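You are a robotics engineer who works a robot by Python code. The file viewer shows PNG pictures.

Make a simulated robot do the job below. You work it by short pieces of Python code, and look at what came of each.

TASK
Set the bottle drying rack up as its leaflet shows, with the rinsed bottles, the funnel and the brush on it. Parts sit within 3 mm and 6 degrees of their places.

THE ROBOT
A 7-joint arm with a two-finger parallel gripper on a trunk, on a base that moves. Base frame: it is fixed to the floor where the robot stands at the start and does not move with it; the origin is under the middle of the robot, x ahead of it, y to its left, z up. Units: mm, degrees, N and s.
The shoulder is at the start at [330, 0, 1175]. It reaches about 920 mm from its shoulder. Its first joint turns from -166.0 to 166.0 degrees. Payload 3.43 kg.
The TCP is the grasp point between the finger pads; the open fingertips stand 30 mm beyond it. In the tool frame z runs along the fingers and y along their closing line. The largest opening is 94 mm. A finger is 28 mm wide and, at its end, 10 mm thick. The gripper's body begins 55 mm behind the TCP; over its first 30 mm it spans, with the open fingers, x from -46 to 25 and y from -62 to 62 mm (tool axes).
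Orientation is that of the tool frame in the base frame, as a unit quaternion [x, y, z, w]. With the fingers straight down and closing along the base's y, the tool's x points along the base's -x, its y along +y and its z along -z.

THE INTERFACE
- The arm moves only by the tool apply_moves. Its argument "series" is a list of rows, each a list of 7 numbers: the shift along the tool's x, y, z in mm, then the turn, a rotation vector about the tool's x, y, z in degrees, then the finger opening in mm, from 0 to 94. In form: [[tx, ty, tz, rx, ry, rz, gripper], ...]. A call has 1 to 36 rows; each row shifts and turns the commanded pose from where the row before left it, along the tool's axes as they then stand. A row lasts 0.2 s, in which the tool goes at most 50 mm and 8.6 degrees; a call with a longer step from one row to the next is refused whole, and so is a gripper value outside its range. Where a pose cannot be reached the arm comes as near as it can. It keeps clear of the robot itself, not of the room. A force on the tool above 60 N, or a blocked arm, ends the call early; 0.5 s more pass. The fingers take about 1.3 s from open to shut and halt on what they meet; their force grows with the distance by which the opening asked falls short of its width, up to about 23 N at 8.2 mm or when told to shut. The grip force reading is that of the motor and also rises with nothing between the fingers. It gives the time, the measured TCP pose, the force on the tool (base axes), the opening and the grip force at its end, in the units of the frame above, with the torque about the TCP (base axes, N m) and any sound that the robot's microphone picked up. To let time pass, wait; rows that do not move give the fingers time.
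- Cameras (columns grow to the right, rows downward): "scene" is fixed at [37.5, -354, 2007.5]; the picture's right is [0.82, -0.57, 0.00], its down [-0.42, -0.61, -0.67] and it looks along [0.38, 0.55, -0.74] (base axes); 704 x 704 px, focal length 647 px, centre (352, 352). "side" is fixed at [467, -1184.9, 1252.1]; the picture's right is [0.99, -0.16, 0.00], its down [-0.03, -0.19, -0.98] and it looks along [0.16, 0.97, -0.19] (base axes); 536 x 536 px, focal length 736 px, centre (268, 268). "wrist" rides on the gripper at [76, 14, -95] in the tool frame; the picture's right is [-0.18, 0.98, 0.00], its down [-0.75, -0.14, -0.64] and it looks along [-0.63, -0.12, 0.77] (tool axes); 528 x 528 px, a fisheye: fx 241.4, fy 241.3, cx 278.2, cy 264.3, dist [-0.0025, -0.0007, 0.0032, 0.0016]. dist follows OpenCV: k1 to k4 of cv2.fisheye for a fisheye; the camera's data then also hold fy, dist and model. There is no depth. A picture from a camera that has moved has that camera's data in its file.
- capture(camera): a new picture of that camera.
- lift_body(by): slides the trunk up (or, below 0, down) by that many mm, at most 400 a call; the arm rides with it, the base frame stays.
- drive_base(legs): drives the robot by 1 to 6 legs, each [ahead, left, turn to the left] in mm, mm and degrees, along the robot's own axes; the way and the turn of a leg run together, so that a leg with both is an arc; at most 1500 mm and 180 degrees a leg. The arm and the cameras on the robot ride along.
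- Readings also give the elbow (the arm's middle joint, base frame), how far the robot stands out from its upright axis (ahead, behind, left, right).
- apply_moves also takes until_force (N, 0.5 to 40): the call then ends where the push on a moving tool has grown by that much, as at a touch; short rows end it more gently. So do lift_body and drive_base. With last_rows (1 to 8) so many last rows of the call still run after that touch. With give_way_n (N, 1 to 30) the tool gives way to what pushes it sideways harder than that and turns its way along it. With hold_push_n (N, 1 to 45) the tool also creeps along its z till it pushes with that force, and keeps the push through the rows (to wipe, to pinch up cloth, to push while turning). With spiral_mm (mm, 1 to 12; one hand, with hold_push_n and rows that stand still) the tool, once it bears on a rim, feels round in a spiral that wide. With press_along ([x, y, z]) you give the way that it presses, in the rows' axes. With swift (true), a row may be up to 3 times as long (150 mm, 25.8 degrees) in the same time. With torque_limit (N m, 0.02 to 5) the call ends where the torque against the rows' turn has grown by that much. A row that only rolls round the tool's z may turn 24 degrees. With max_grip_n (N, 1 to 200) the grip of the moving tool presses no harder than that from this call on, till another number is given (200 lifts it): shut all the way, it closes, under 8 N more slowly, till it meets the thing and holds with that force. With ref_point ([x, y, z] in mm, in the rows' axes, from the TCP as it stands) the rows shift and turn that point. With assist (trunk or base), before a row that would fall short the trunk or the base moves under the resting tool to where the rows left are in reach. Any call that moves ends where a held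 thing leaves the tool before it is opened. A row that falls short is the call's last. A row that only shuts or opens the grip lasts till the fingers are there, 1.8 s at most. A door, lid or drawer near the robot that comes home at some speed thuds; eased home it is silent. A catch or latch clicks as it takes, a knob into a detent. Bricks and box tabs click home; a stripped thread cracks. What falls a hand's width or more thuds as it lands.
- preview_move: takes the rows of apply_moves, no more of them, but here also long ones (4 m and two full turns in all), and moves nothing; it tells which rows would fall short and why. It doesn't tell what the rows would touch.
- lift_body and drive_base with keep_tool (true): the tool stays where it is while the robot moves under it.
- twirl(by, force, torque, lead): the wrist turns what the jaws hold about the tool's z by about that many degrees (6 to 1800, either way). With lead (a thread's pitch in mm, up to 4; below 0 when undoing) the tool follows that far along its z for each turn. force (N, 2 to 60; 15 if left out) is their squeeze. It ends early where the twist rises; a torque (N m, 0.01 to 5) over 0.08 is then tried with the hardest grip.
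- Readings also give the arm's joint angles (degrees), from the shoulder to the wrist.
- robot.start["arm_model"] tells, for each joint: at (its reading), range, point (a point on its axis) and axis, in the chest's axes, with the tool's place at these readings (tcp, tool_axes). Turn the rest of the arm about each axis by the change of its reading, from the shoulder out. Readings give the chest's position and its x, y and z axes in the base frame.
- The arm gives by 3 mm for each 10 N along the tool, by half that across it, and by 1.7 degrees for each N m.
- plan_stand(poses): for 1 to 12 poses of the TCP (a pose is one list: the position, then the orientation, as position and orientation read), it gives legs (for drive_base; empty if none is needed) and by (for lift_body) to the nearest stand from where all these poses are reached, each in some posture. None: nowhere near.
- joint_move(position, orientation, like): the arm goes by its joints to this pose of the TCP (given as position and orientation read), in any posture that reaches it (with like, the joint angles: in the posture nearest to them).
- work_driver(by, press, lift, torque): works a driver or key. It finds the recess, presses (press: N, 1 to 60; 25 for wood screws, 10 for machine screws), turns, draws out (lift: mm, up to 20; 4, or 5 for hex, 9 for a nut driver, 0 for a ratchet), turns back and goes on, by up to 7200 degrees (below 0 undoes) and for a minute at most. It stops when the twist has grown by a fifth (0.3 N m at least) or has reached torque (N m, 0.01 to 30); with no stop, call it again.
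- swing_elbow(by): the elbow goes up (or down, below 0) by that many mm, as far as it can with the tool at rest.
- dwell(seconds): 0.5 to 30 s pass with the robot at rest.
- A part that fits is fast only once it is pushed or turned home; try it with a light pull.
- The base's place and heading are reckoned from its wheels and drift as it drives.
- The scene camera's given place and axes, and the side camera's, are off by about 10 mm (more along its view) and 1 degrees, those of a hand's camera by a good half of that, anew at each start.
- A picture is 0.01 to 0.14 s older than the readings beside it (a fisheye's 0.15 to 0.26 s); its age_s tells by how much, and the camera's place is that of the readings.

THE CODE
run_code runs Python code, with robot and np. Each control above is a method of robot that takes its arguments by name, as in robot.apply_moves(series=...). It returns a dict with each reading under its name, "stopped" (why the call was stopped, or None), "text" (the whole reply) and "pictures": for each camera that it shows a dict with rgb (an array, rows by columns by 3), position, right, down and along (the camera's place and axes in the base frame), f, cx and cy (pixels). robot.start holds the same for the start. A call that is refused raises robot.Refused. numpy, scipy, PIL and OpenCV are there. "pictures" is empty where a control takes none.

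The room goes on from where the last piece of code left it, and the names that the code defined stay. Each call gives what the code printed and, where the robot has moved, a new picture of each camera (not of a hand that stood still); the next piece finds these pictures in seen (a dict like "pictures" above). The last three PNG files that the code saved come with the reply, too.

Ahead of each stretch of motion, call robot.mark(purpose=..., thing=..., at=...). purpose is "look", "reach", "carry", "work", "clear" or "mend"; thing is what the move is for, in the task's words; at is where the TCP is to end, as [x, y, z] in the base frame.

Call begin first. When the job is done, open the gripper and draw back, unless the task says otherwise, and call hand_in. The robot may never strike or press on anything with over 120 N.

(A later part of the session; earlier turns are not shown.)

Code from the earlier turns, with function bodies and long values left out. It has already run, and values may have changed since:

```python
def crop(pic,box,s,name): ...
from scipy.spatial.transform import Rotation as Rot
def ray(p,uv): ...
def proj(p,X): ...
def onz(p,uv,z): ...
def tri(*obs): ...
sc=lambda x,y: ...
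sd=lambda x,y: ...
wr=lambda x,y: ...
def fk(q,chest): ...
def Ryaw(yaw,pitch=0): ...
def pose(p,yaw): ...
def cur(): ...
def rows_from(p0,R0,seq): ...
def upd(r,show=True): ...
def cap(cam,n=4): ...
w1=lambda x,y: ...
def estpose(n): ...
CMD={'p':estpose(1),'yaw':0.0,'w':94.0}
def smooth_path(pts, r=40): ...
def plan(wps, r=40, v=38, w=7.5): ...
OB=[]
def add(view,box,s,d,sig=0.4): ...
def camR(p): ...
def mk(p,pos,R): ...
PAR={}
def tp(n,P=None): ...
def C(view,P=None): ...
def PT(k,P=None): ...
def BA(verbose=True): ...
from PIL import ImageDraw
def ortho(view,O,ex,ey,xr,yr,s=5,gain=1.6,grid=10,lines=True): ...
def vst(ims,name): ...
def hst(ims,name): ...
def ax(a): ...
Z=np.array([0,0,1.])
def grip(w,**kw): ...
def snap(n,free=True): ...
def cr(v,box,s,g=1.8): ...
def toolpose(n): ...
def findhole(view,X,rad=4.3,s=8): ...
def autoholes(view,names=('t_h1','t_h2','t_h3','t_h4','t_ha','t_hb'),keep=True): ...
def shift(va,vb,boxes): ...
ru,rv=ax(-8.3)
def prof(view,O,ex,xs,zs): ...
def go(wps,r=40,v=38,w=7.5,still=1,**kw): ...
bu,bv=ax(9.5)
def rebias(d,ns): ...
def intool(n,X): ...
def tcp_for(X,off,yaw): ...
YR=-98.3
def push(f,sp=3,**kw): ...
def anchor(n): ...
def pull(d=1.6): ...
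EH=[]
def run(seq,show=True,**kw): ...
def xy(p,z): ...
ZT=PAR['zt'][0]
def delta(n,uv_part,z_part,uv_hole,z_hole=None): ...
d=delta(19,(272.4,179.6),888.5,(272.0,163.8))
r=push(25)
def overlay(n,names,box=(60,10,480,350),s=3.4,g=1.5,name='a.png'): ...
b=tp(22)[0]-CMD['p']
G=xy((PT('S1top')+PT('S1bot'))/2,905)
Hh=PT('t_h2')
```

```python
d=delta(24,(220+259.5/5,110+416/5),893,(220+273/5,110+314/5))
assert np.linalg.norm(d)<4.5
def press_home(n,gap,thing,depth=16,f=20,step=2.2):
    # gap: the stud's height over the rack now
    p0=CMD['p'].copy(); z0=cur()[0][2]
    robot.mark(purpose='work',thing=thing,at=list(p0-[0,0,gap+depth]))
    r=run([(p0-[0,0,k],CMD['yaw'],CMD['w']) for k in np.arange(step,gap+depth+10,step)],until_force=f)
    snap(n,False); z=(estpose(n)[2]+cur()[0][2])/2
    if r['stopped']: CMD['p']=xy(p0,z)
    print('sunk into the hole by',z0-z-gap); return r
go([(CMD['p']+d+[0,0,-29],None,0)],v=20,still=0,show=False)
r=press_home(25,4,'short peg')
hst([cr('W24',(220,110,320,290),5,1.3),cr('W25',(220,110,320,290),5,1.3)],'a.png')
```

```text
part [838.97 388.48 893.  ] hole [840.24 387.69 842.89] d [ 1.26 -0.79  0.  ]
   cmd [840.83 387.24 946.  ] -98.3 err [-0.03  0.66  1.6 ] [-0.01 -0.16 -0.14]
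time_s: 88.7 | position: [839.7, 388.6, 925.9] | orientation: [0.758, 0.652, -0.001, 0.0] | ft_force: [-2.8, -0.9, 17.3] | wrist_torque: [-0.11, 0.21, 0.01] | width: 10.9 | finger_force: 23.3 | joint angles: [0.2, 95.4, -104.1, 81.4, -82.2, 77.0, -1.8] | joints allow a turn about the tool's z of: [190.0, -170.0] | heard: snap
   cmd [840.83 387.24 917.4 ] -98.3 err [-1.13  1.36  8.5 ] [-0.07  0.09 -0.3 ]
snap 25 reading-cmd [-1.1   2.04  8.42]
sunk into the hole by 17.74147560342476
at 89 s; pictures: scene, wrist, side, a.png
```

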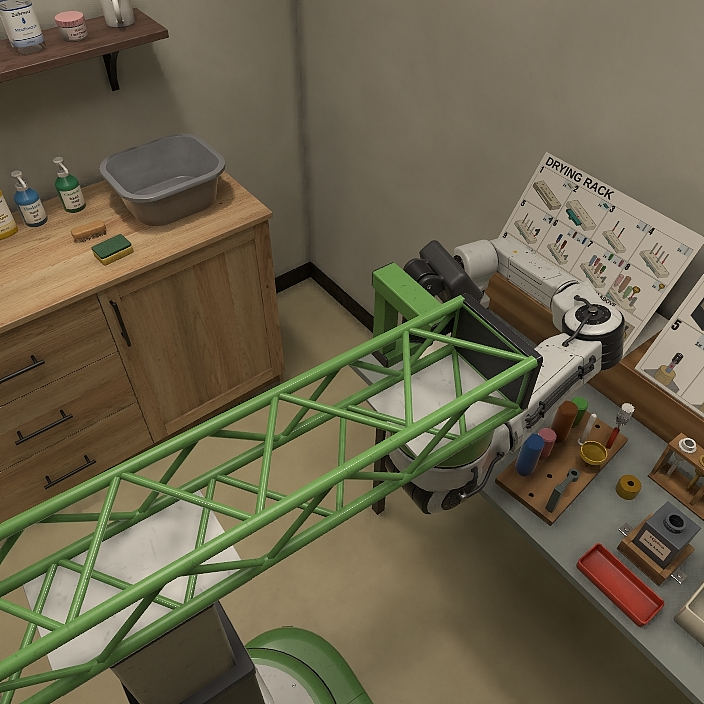

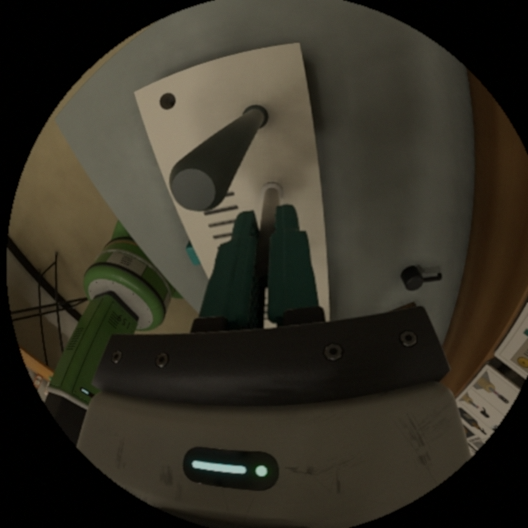

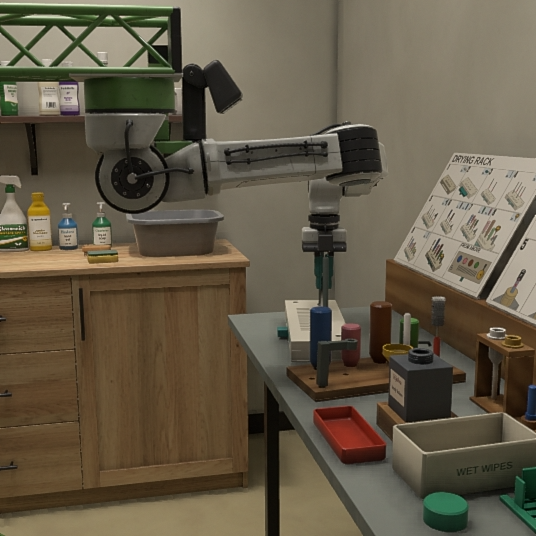

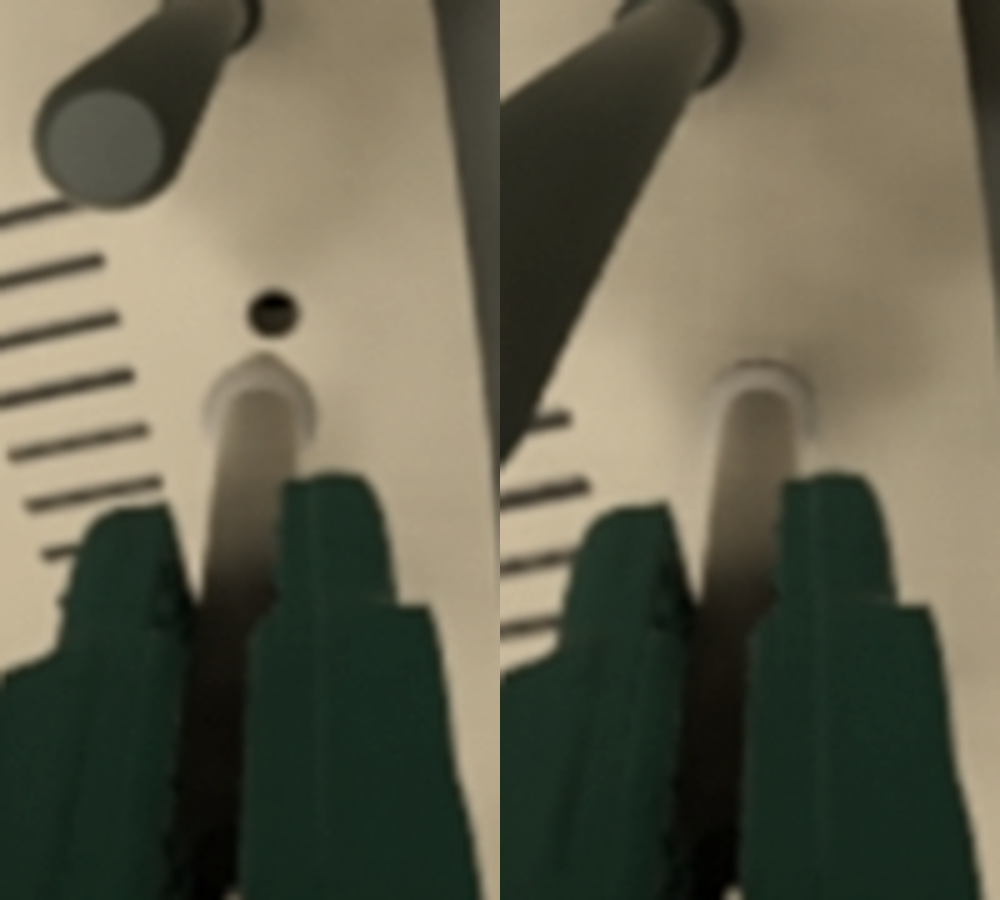

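```python
r=run([(xy(CMD['p'],923),YR,0)]+[(xy(CMD['p'],927.2),YR,0)]*4)
assert r['ft_force'][2]<-1.5 and abs(r['position'][2]-926)<2
robot.mark(purpose='clear',thing='short peg',at=list(xy(CMD['p'],1030)))
grip(36,show=False)
CMD['p']=CMD['p']+[-0.3,0.9,0.4]; CMD['e']=np.array([0,-0.1,-0.1])
G=np.array([915.0,55.7,910])
robot.mark(purpose='reach',thing='second short peg',at=list(G))
go([(xy(CMD['p'],1038),None,36),(xy(G,1010),-80.5,36),(xy(G,965),-80.5,36)],r=[22,25],still=1)
snap(26)
overlay(26,'S2top S2bot ring funnel blue pink brown green b_nl b_fl brushtop'.split())
```

```text
time_s: 89.8 | position: [839.8, 388.4, 926.0] | orientation: [0.757, 0.653, -0.001, -0.001] | ft_force: [-0.7, -0.1, -7.5] | mean force: [-1.04, 0.53, -6.06] | wrist_torque: [0.03, 0.14, -0.03] | width: 10.9 | finger_force: 23.4 | joint angles: [0.3, 95.5, -104.1, 81.7, -82.2, 77.0, -1.7] | joints allow a turn about the tool's z of: [180.0, -170.0]
   cmd [840.83 387.24 927.2 ] -98.3 err [-1.03  1.16 -1.2 ] [ 0.01  0.16 -0.14]
   cmd [840.83 387.24 927.2 ] -98.3 err [-0.73  1.46 -1.5 ] [-0.07  0.09 -0.14]
time_s: 94.8 | position: [913.4, 53.7, 965.0] | orientation: [0.645, 0.764, 0.0, 0.002] | ft_force: [0.2, -0.1, -0.4] | wrist_torque: [0.0, 0.0, 0.0] | width: 35.9 | finger_force: 0.1 | joint angles: [46.3, 97.6, -98.3, 96.4, -83.5, 81.0, -50.5] | joints allow a turn about the tool's z of: [230.0, -120.0]
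   cmd [915.   55.7 965. ] -80.5 err [-1.6 -2.   0. ] [-0.15 -0.17  0.16]
snap 26 reading-cmd [-1.33 -0.58 -0.2 ]
S2top 721 693; S2bot 724 540; ring 306 877; funnel 608 753; blue 31 690; pink 291 544; brown 485 520; green 834 409; b_nl 110 500; b_fl 988 255; brushtop 958 966;
at 95 s; pictures: scene, wrist, side, a.png
```

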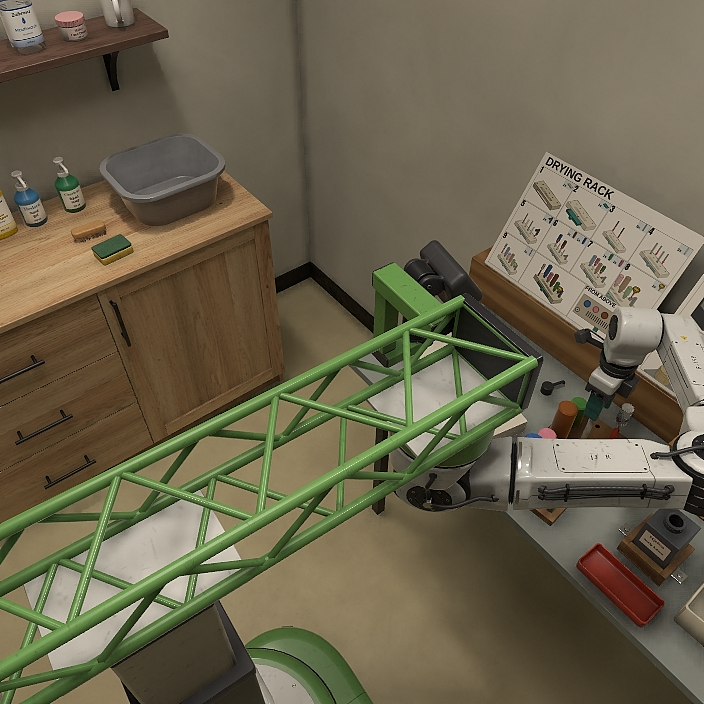

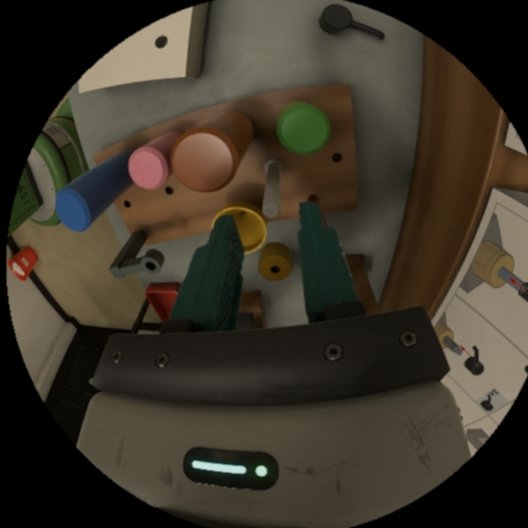

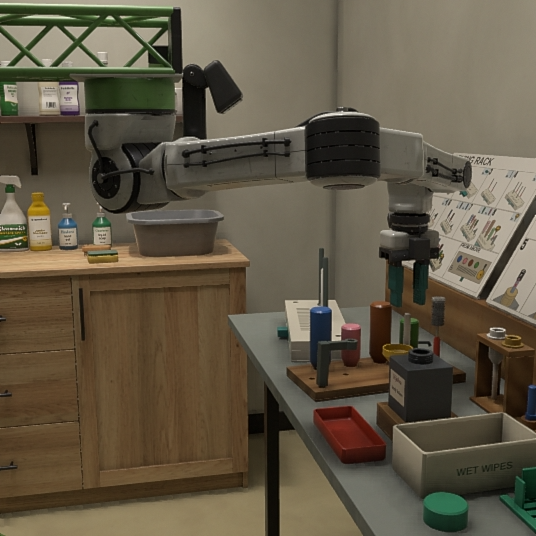

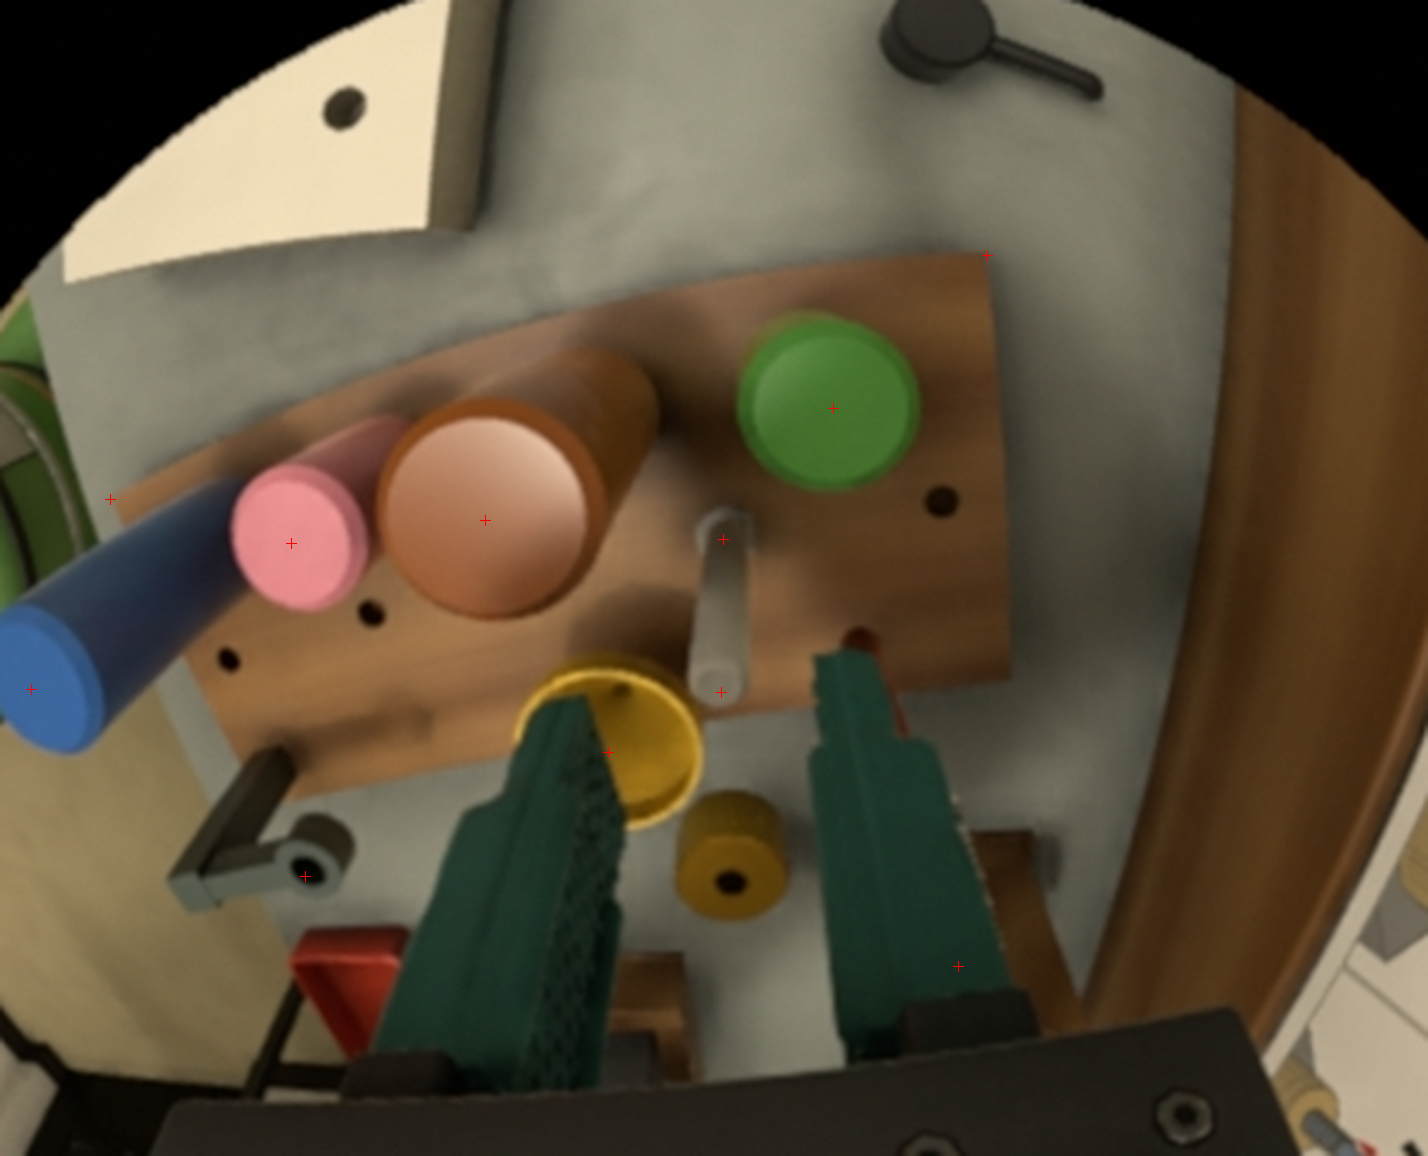

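```python
add('W26',(60,10),3.4,dict(t_fr=(65,283,.6),t_br=(426,228),t_ha=(344,108),b_nl=(111,499,.6),b_fl=(987,251,.6),b_fr=(1011,678,.6),S2top=(716,682),S2bot=(725,536),ring=(307,870),blue=(33,687,.8),pink=(291,539),brown=(486,516),green=(832,406)))
BA(False); b=tp(26)[0]-CMD['p']; print(b,PT('S2top'),PT('S2bot'))
CMD['p']=CMD['p']+b
G=xy((PT('S2top')+PT('S2bot'))/2,910)
go([(G,-80.5,36)],v=28,still=0,show=False)
grip(0); snap(27)
Hh=PT('t_h4')
robot.mark(purpose='carry',thing='second short peg',at=list(Hh+[0,0,88]))
go([(xy(G,1066),None,0),(xy(Hh,1058),YR,0),(xy(Hh,980),YR,0)],r=[20,28],v=36,still=2)
snap(28)
hst([cr('W28',(220,110,320,290),5,1.3),cr('W27',(220,110,320,290),5,1.8)],'a.png')
ortho('D28',xy(Hh,0),ru,Z,(-25,25),(835,905),14,1.3,grid=5).save('b.png')
autoholes('W28',keep=False)
```

```text
rms px 0.32831168916250103
  big W0 g_fr [-1.26  0.2 ]
  big S0 brushtop [1.32 0.29]
  big W6 t_bl [-1.92  0.84]
  big W11 funnel [-1.29 -0.63]
  big W11 blue [ 0.5  -1.28]
[-0.53 -0.85  1.26] [914.89  56.12 917.39] [914.27  56.01 824.08]
   cmd [914.58  56.07 910.  ] -80.5 err [-1.18 -0.57 -2.1 ] [-0.15 -0.17  0.16]
time_s: 97.1 | position: [913.7, 56.3, 909.9] | orientation: [0.645, 0.764, 0.001, 0.002] | ft_force: [1.6, 0.5, -0.4] | mean force: [0.17, -0.01, -0.14] | wrist_torque: [0.02, -0.03, 0.02] | width: 10.9 | finger_force: 22.8 | joint angles: [45.3, 93.2, -102.7, 95.6, -88.3, 77.1, -49.7] | joints allow a turn about the tool's z of: [220.0, -120.0]
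   cmd [914.58  56.07 910.  ] -80.5 err [-0.88  0.23 -0.1 ] [-0.06 -0.25  0.16]
snap 27 reading-cmd [-0.5   0.97 -1.26]
time_s: 100.7 | position: [823.0, 269.2, 978.4] | orientation: [0.756, 0.655, 0.0, 0.001] | ft_force: [-0.6, -0.1, 0.6] | mean force: [0.22, 0.01, -0.22] | wrist_torque: [-0.02, 0.0, -0.01] | width: 10.9 | finger_force: 23.2 | joint angles: [19.3, 103.0, -100.9, 102.0, -79.4, 76.9, -1.5] | joints allow a turn about the tool's z of: [180.0, -170.0]
   cmd [821.95 269.27 980.  ] -98.3 err [ 1.05 -0.07 -1.6 ] [-0.09 -0.07  0.11]
snap 28 reading-cmd [ 0.63  0.36 -1.56]
W28 t_h4 [-0.55 -0.06  0.  ] dia 10.4
at 101 s; pictures: scene, wrist, side, a.png, b.png
```

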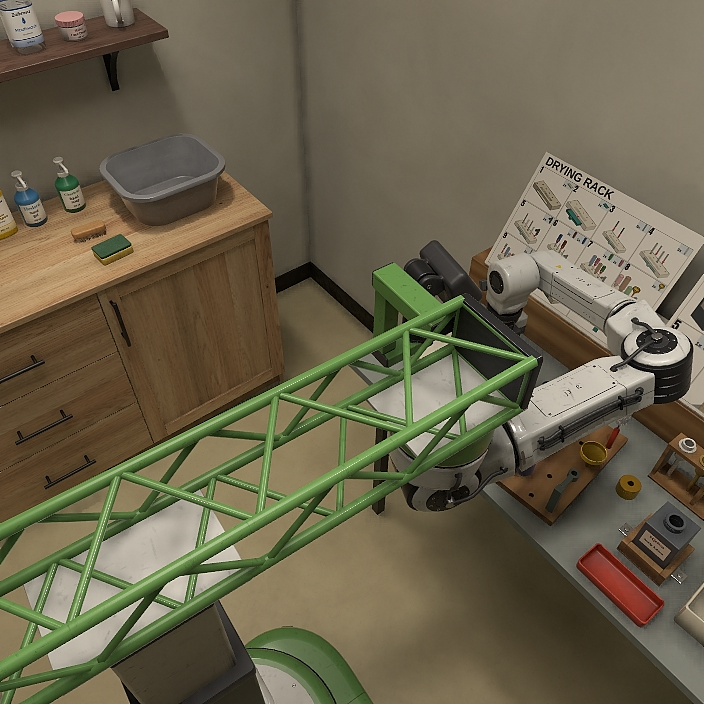

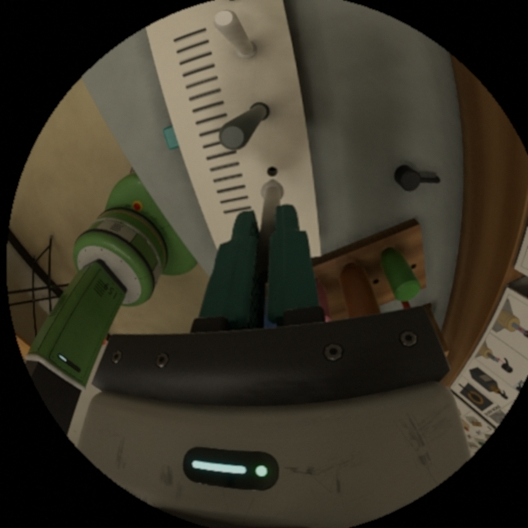

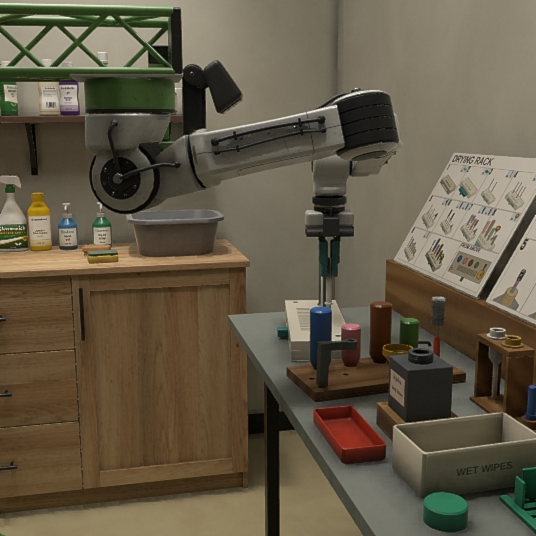

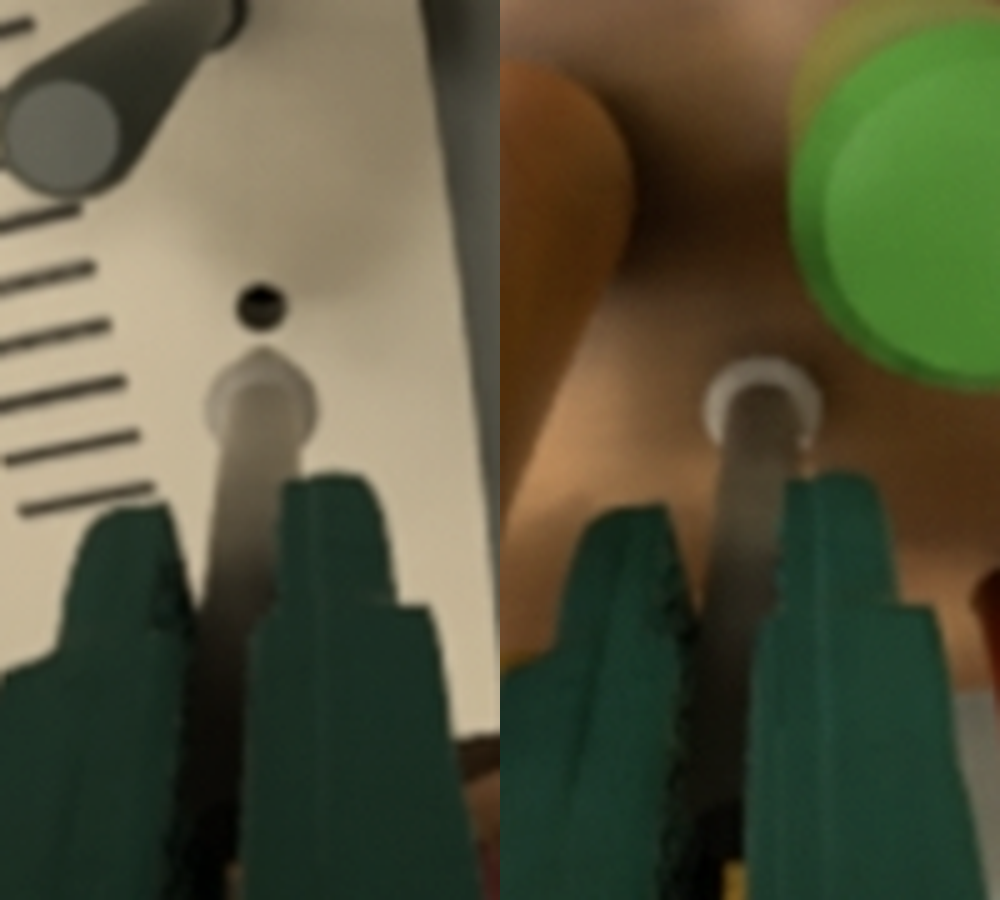

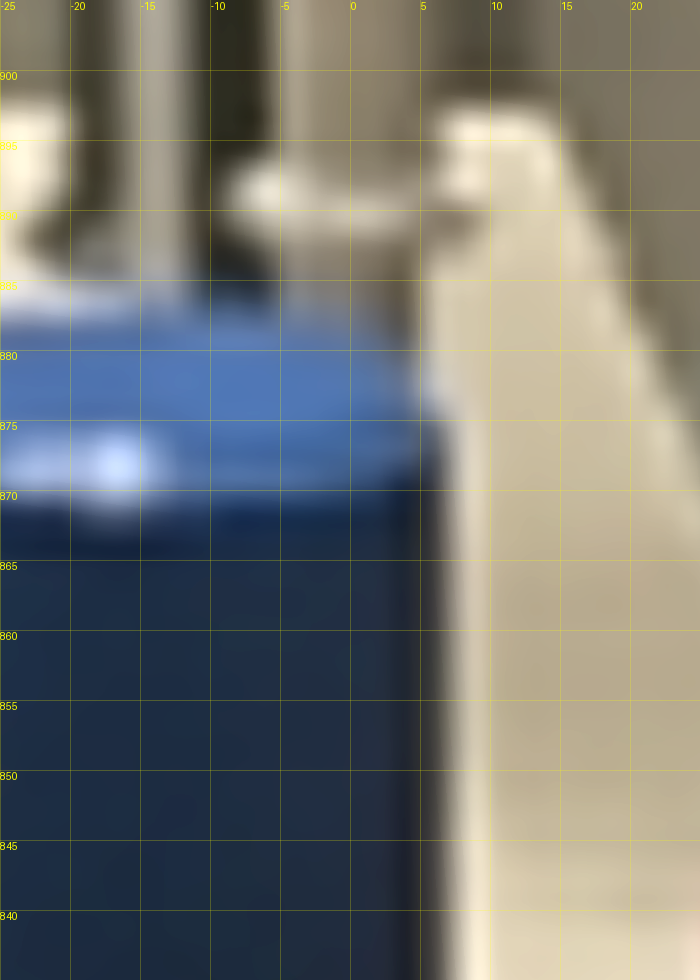

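```python
d=delta(28,(220+262.5/5,110+409/5),891.3,(220+261.5/5,110+307/5))
assert np.linalg.norm(d)<3
go([(CMD['p']+d+[0,0,-27],None,0)],v=20,still=0,show=False)
r=press_home(29,4,'second short peg')
def pulltest(r):
    up=r['ft_force'][2]/2.4+2.0; z0=cur()[0][2]; p=CMD['p'].copy()
    q=run([(p+[0,0,up*0.6],CMD['yaw'],0)]+[(p+[0,0,up],CMD['yaw'],0)]*4); print('rose by',cur()[0][2]-z0); return q
if 'snap' in r['text']: pulltest(r)
hst([cr('W28',(220,110,320,290),5,1.3),cr('W29',(220,110,320,290),5,1.3)],'a.png')
RG=PT('ring'); print(RG)
vst([ortho(v,RG,bu,-bv,(-70,20),(-16,16),11,2,grid=5) for v in('W26','W17','W11','S15')],'b.png')
ortho('D28',xy(RG,0),bu,Z,(-70,20),(805,905),11,2,grid=5).save('c.png')
```

```text
part [822.13 267.85 891.3 ] hole [821.3  269.27 842.89] d [-0.83  1.42  0.  ]
   cmd [821.11 270.7  953.  ] -98.3 err [-0.51 -1.8  -1.5 ] [-0.09 -0.07  0.11]
time_s: 104.8 | position: [821.8, 272.2, 929.8] | orientation: [0.756, 0.655, 0.0, 0.007] | ft_force: [2.4, -4.1, 19.3] | wrist_torque: [-0.34, -0.08, 0.01] | width: 10.9 | finger_force: 23.2 | joint angles: [17.5, 99.4, -105.1, 101.4, -84.0, 74.0, 0.2] | joints allow a turn about the tool's z of: [170.0, -170.0] | heard: snap
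   cmd [821.11 270.7  924.4 ] -98.3 err [0.69 1.5  5.4 ] [-0.61 -0.52  0.11]
snap 29 reading-cmd [0.48 1.26 5.83]
sunk into the hole by 17.486364867430893
time_s: 105.9 | position: [821.7, 271.8, 929.9] | orientation: [0.756, 0.655, 0.002, 0.004] | ft_force: [2.3, -1.3, -4.7] | mean force: [2.07, -1.2, -4.62] | wrist_torque: [-0.13, -0.18, 0.0] | width: 10.9 | finger_force: 23.9 | joint angles: [17.8, 99.4, -104.9, 101.7, -84.0, 73.8, 0.2] | joints allow a turn about the tool's z of: [170.0, -170.0]
   cmd [821.11 270.7  934.44] -98.3 err [ 0.59  1.1  -4.54] [-0.2  -0.47  0.11]
rose by 0.10000000000002274
[792.74 -10.35 894.22]
at 106 s; pictures: scene, wrist, side, a.png, b.png, c.png
```

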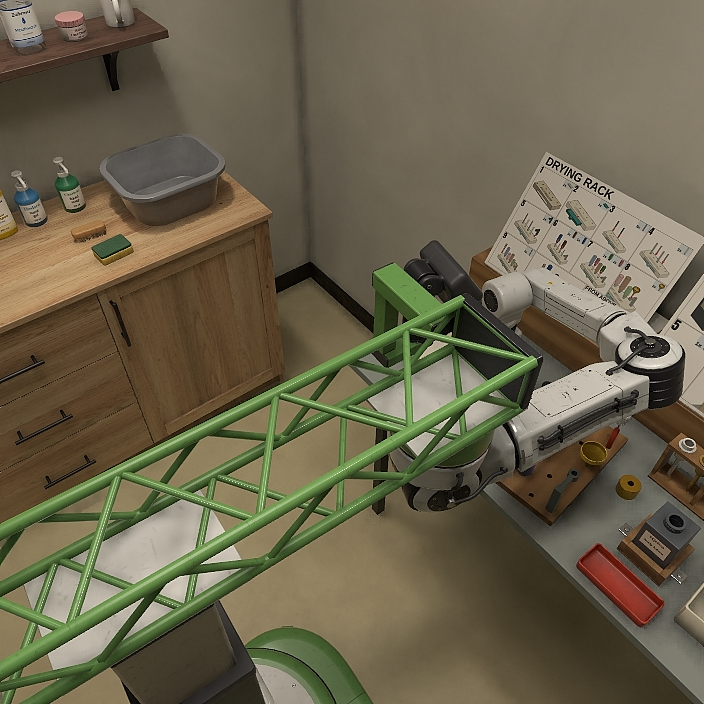

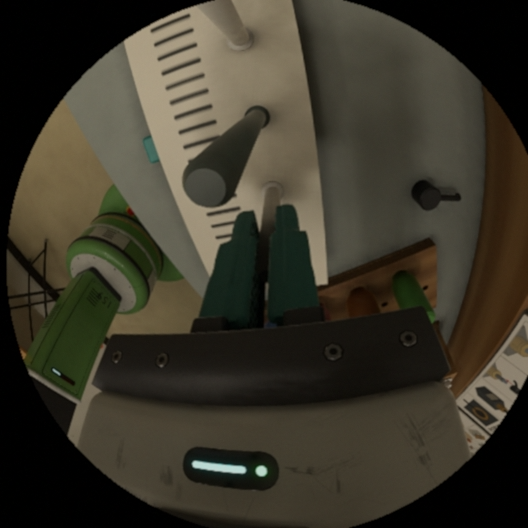

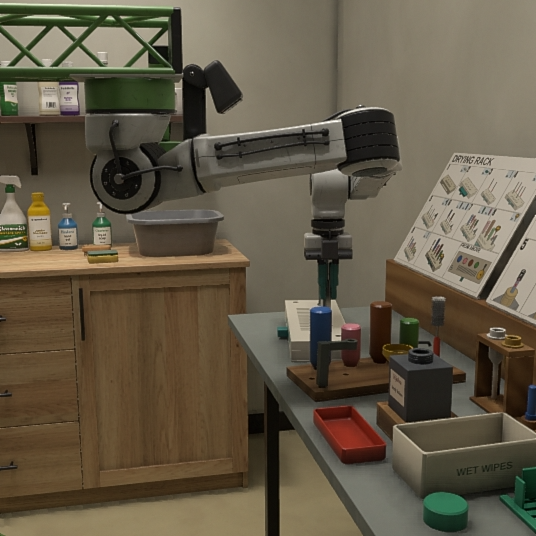

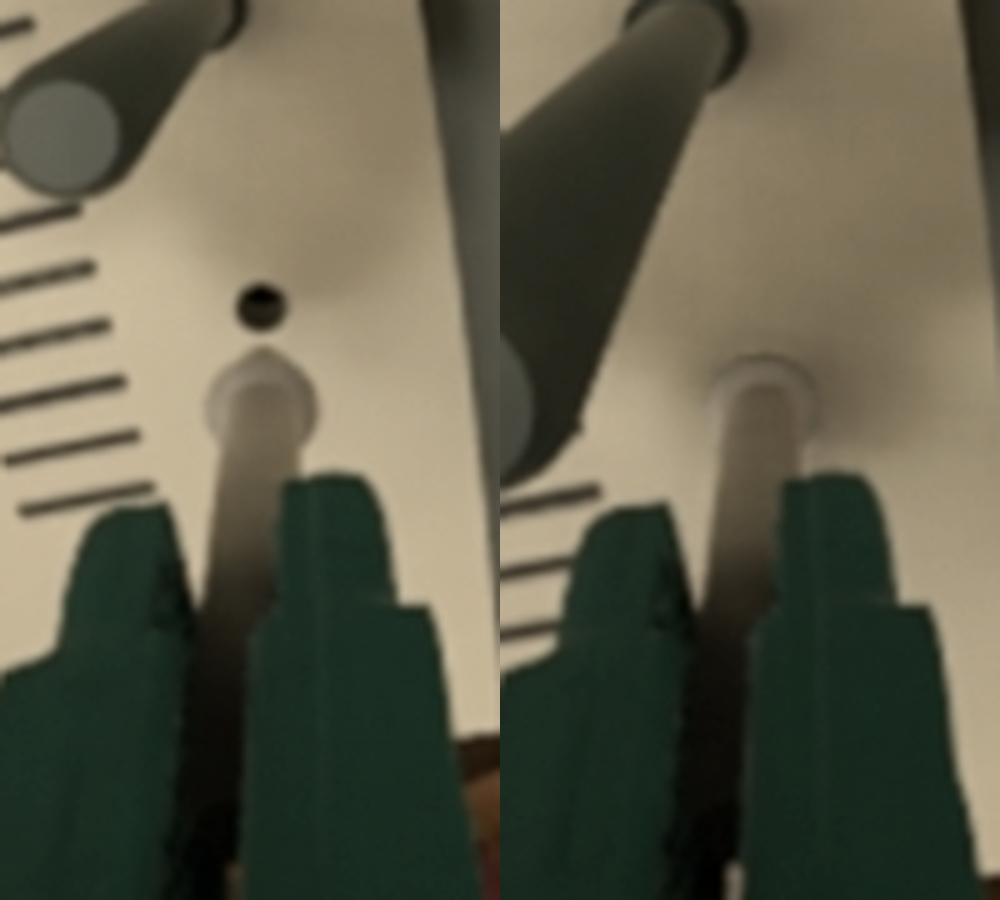

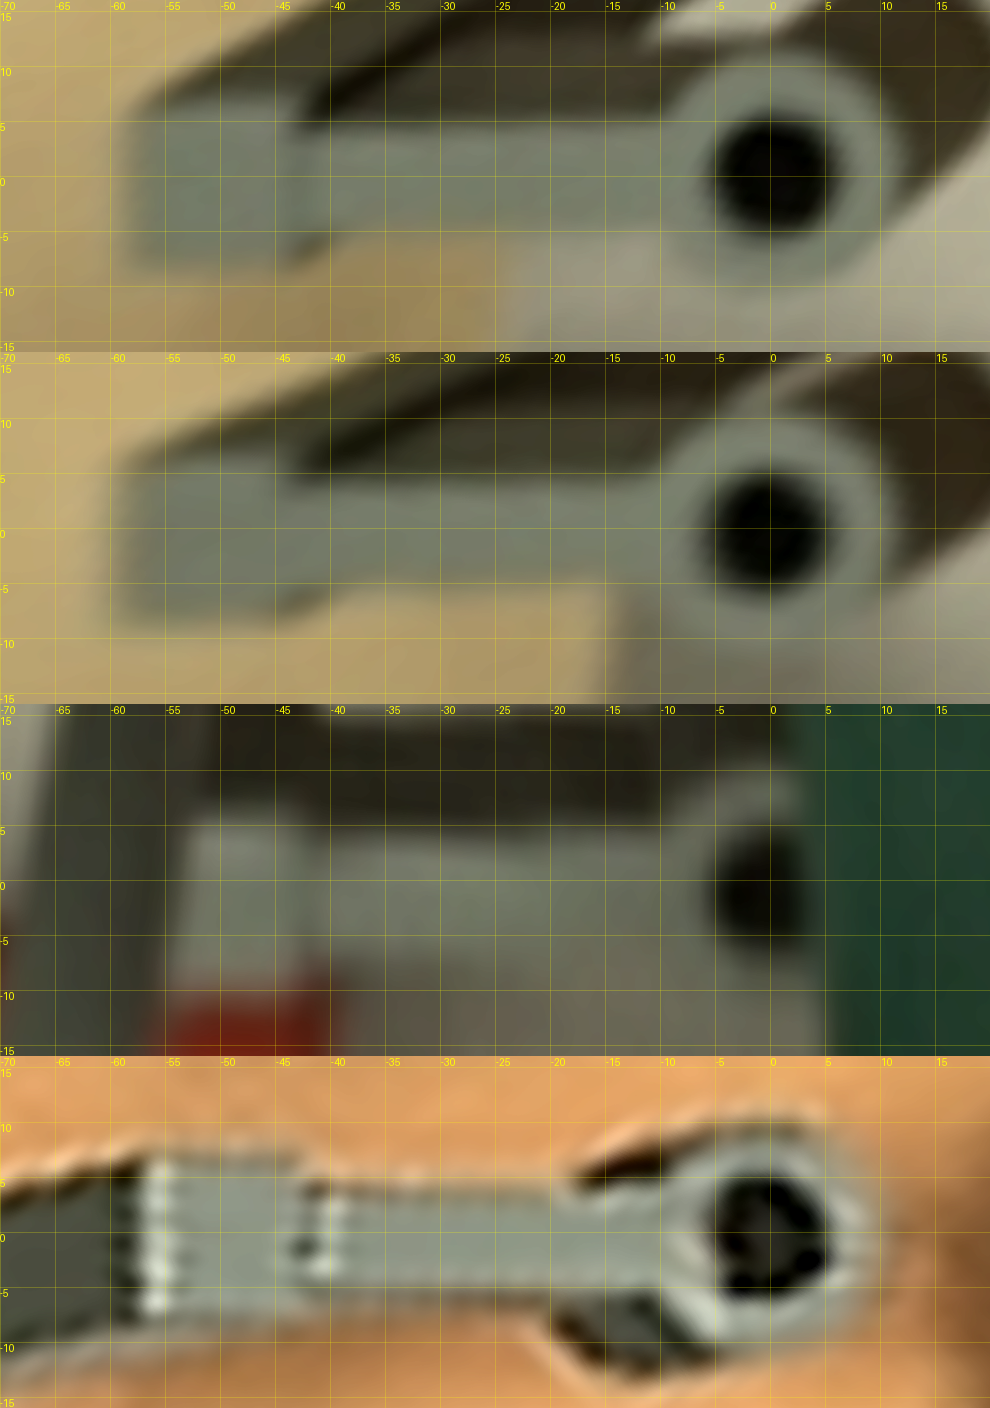

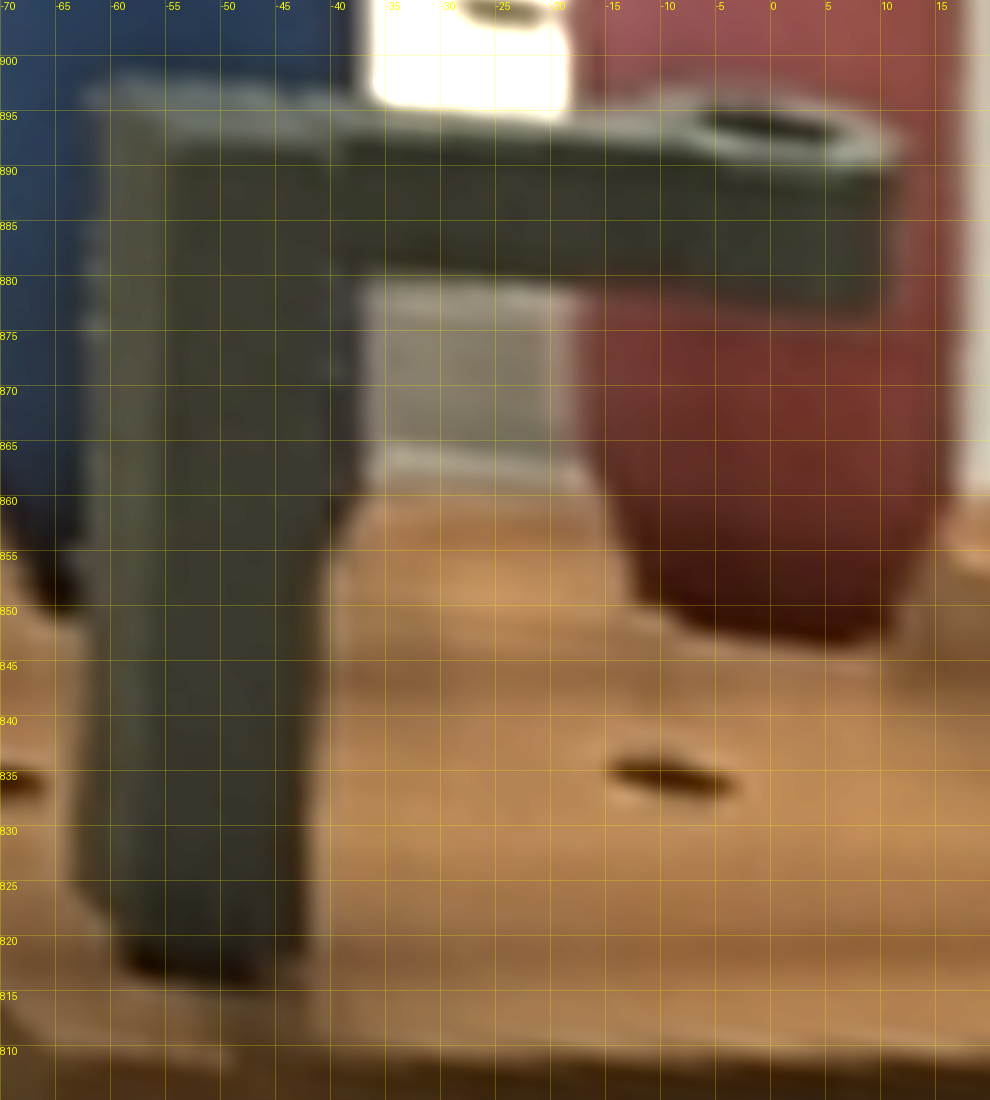

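```python
CMD['t']=np.zeros(3)
def mkrows(seq,tilt):
    t0=CMD['t']+CMD['e']; t1=CMD['t'] if tilt is None else np.array(tilt,float); n=len(seq)
    m=n
    while m>1 and np.allclose(seq[m-1][0],seq[m-2][0]) and seq[m-1][1]==seq[m-2][1]: m-=1
    k0=2 if m>6 else 0
    RR=lambda t,y:Rot.from_rotvec(t,degrees=True)*Ryaw(y)
    return rows_from(CMD['p'],RR(t0,CMD['yaw']),[(p,RR(t0+(t1-t0)*np.clip((i+1-k0)/(m-k0),0,1),y),g) for i,(p,y,g) in enumerate(seq)]),t1
def run(seq,show=True,tilt=None,**kw):
    rows,t1=mkrows(seq,tilt)
    r=robot.apply_moves(series=rows,**kw); upd(r,show)
    CMD.update(p=np.array(seq[-1][0],float),yaw=seq[-1][1],w=seq[-1][2],t=t1,e=np.zeros(3))
    e=(cur()[1]*Ryaw(CMD['yaw']).inv()).as_rotvec(degrees=True)-t1; EH.append(np.r_[cur()[0]-CMD['p'],e])
    print('   cmd',CMD['p'],CMD['yaw'],'err',cur()[0]-CMD['p'],e,r['stopped'] or '')
    return r
def go(wps,r=40,v=38,w=7.5,still=1,tilt=None,**kw):
    seq=plan(wps,r,v,w); seq+= [seq[-1]]*still
    t=robot.preview_move(series=mkrows(seq,tilt)[0])['text']
    if 'every row is in reach' not in t: raise Exception(t)
    q=run(seq,tilt=tilt,**kw)
    if q['stopped'] and 'until_force' not in kw: raise Exception(q['stopped'])
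    return q
robot.mark(purpose='clear',thing='second short peg',at=list(xy(CMD['p'],1000)))
grip(36,show=False)
CMD['p']=CMD['p']+[0.3,-0.3,-1.2]
au,av=ax(10.3)
G=xy(RG-50.9*bu+0.7*bv,880); LEAN=-av*2.2; up=Rot.from_rotvec(LEAN,degrees=True).apply(Z); print(G,up)
robot.mark(purpose='reach',thing='funnel arm',at=list(G))
go([(xy(CMD['p'],1000),None,36),(G+up*112,-169.7,40),(G+up*65,-169.7,40)],r=[18,25],still=1,tilt=LEAN)
snap(30)
overlay(30,['ring','funnel','blue','pink','b_nl','b_nr',G+15*up],box=(60,10,480,350))
vst([ortho('W30',xy(RG,z),bu,-bv,(-70,20),(-20,20),12,2,grid=5) for z in(893.5,895.5,820)],'b.png')
ortho('D30',xy(RG,0),bu,Z,(-90,20),(805,965),7,2,grid=5).save('c.png')
```

```text
cmd [821.11 270.7  934.44] -98.3 err [ 0.99  1.2  -4.84] [-0.28 -0.55  0.11] 
[742.65 -19.44 880.  ] [0.04 0.01 1.  ]
time_s: 110.9 | position: [745.3, -18.7, 945.9] | orientation: [0.996, 0.092, -0.018, 0.001] | ft_force: [0.4, -0.6, -0.5] | wrist_torque: [0.02, 0.0, -0.02] | width: 39.4 | finger_force: 0.1 | joint angles: [68.9, 104.5, -104.1, 128.0, -85.3, 71.5, 45.7] | joints allow a turn about the tool's z of: [120.0, -210.0]
   cmd [745.11 -18.99 944.95] -169.7 err [0.19 0.29 0.95] [ 0.09 -0.12  0.25] 
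snap 30 reading-cmd [-0.54  1.16  0.91]
ring 664 432; funnel 553 -22; blue 178 726; pink 159 366; b_nl 371 689; b_nr 799 610; [743.22 -19.34 894.99] 720 686;
at 111 s; pictures: scene, wrist, side, a.png, b.png, c.png
```

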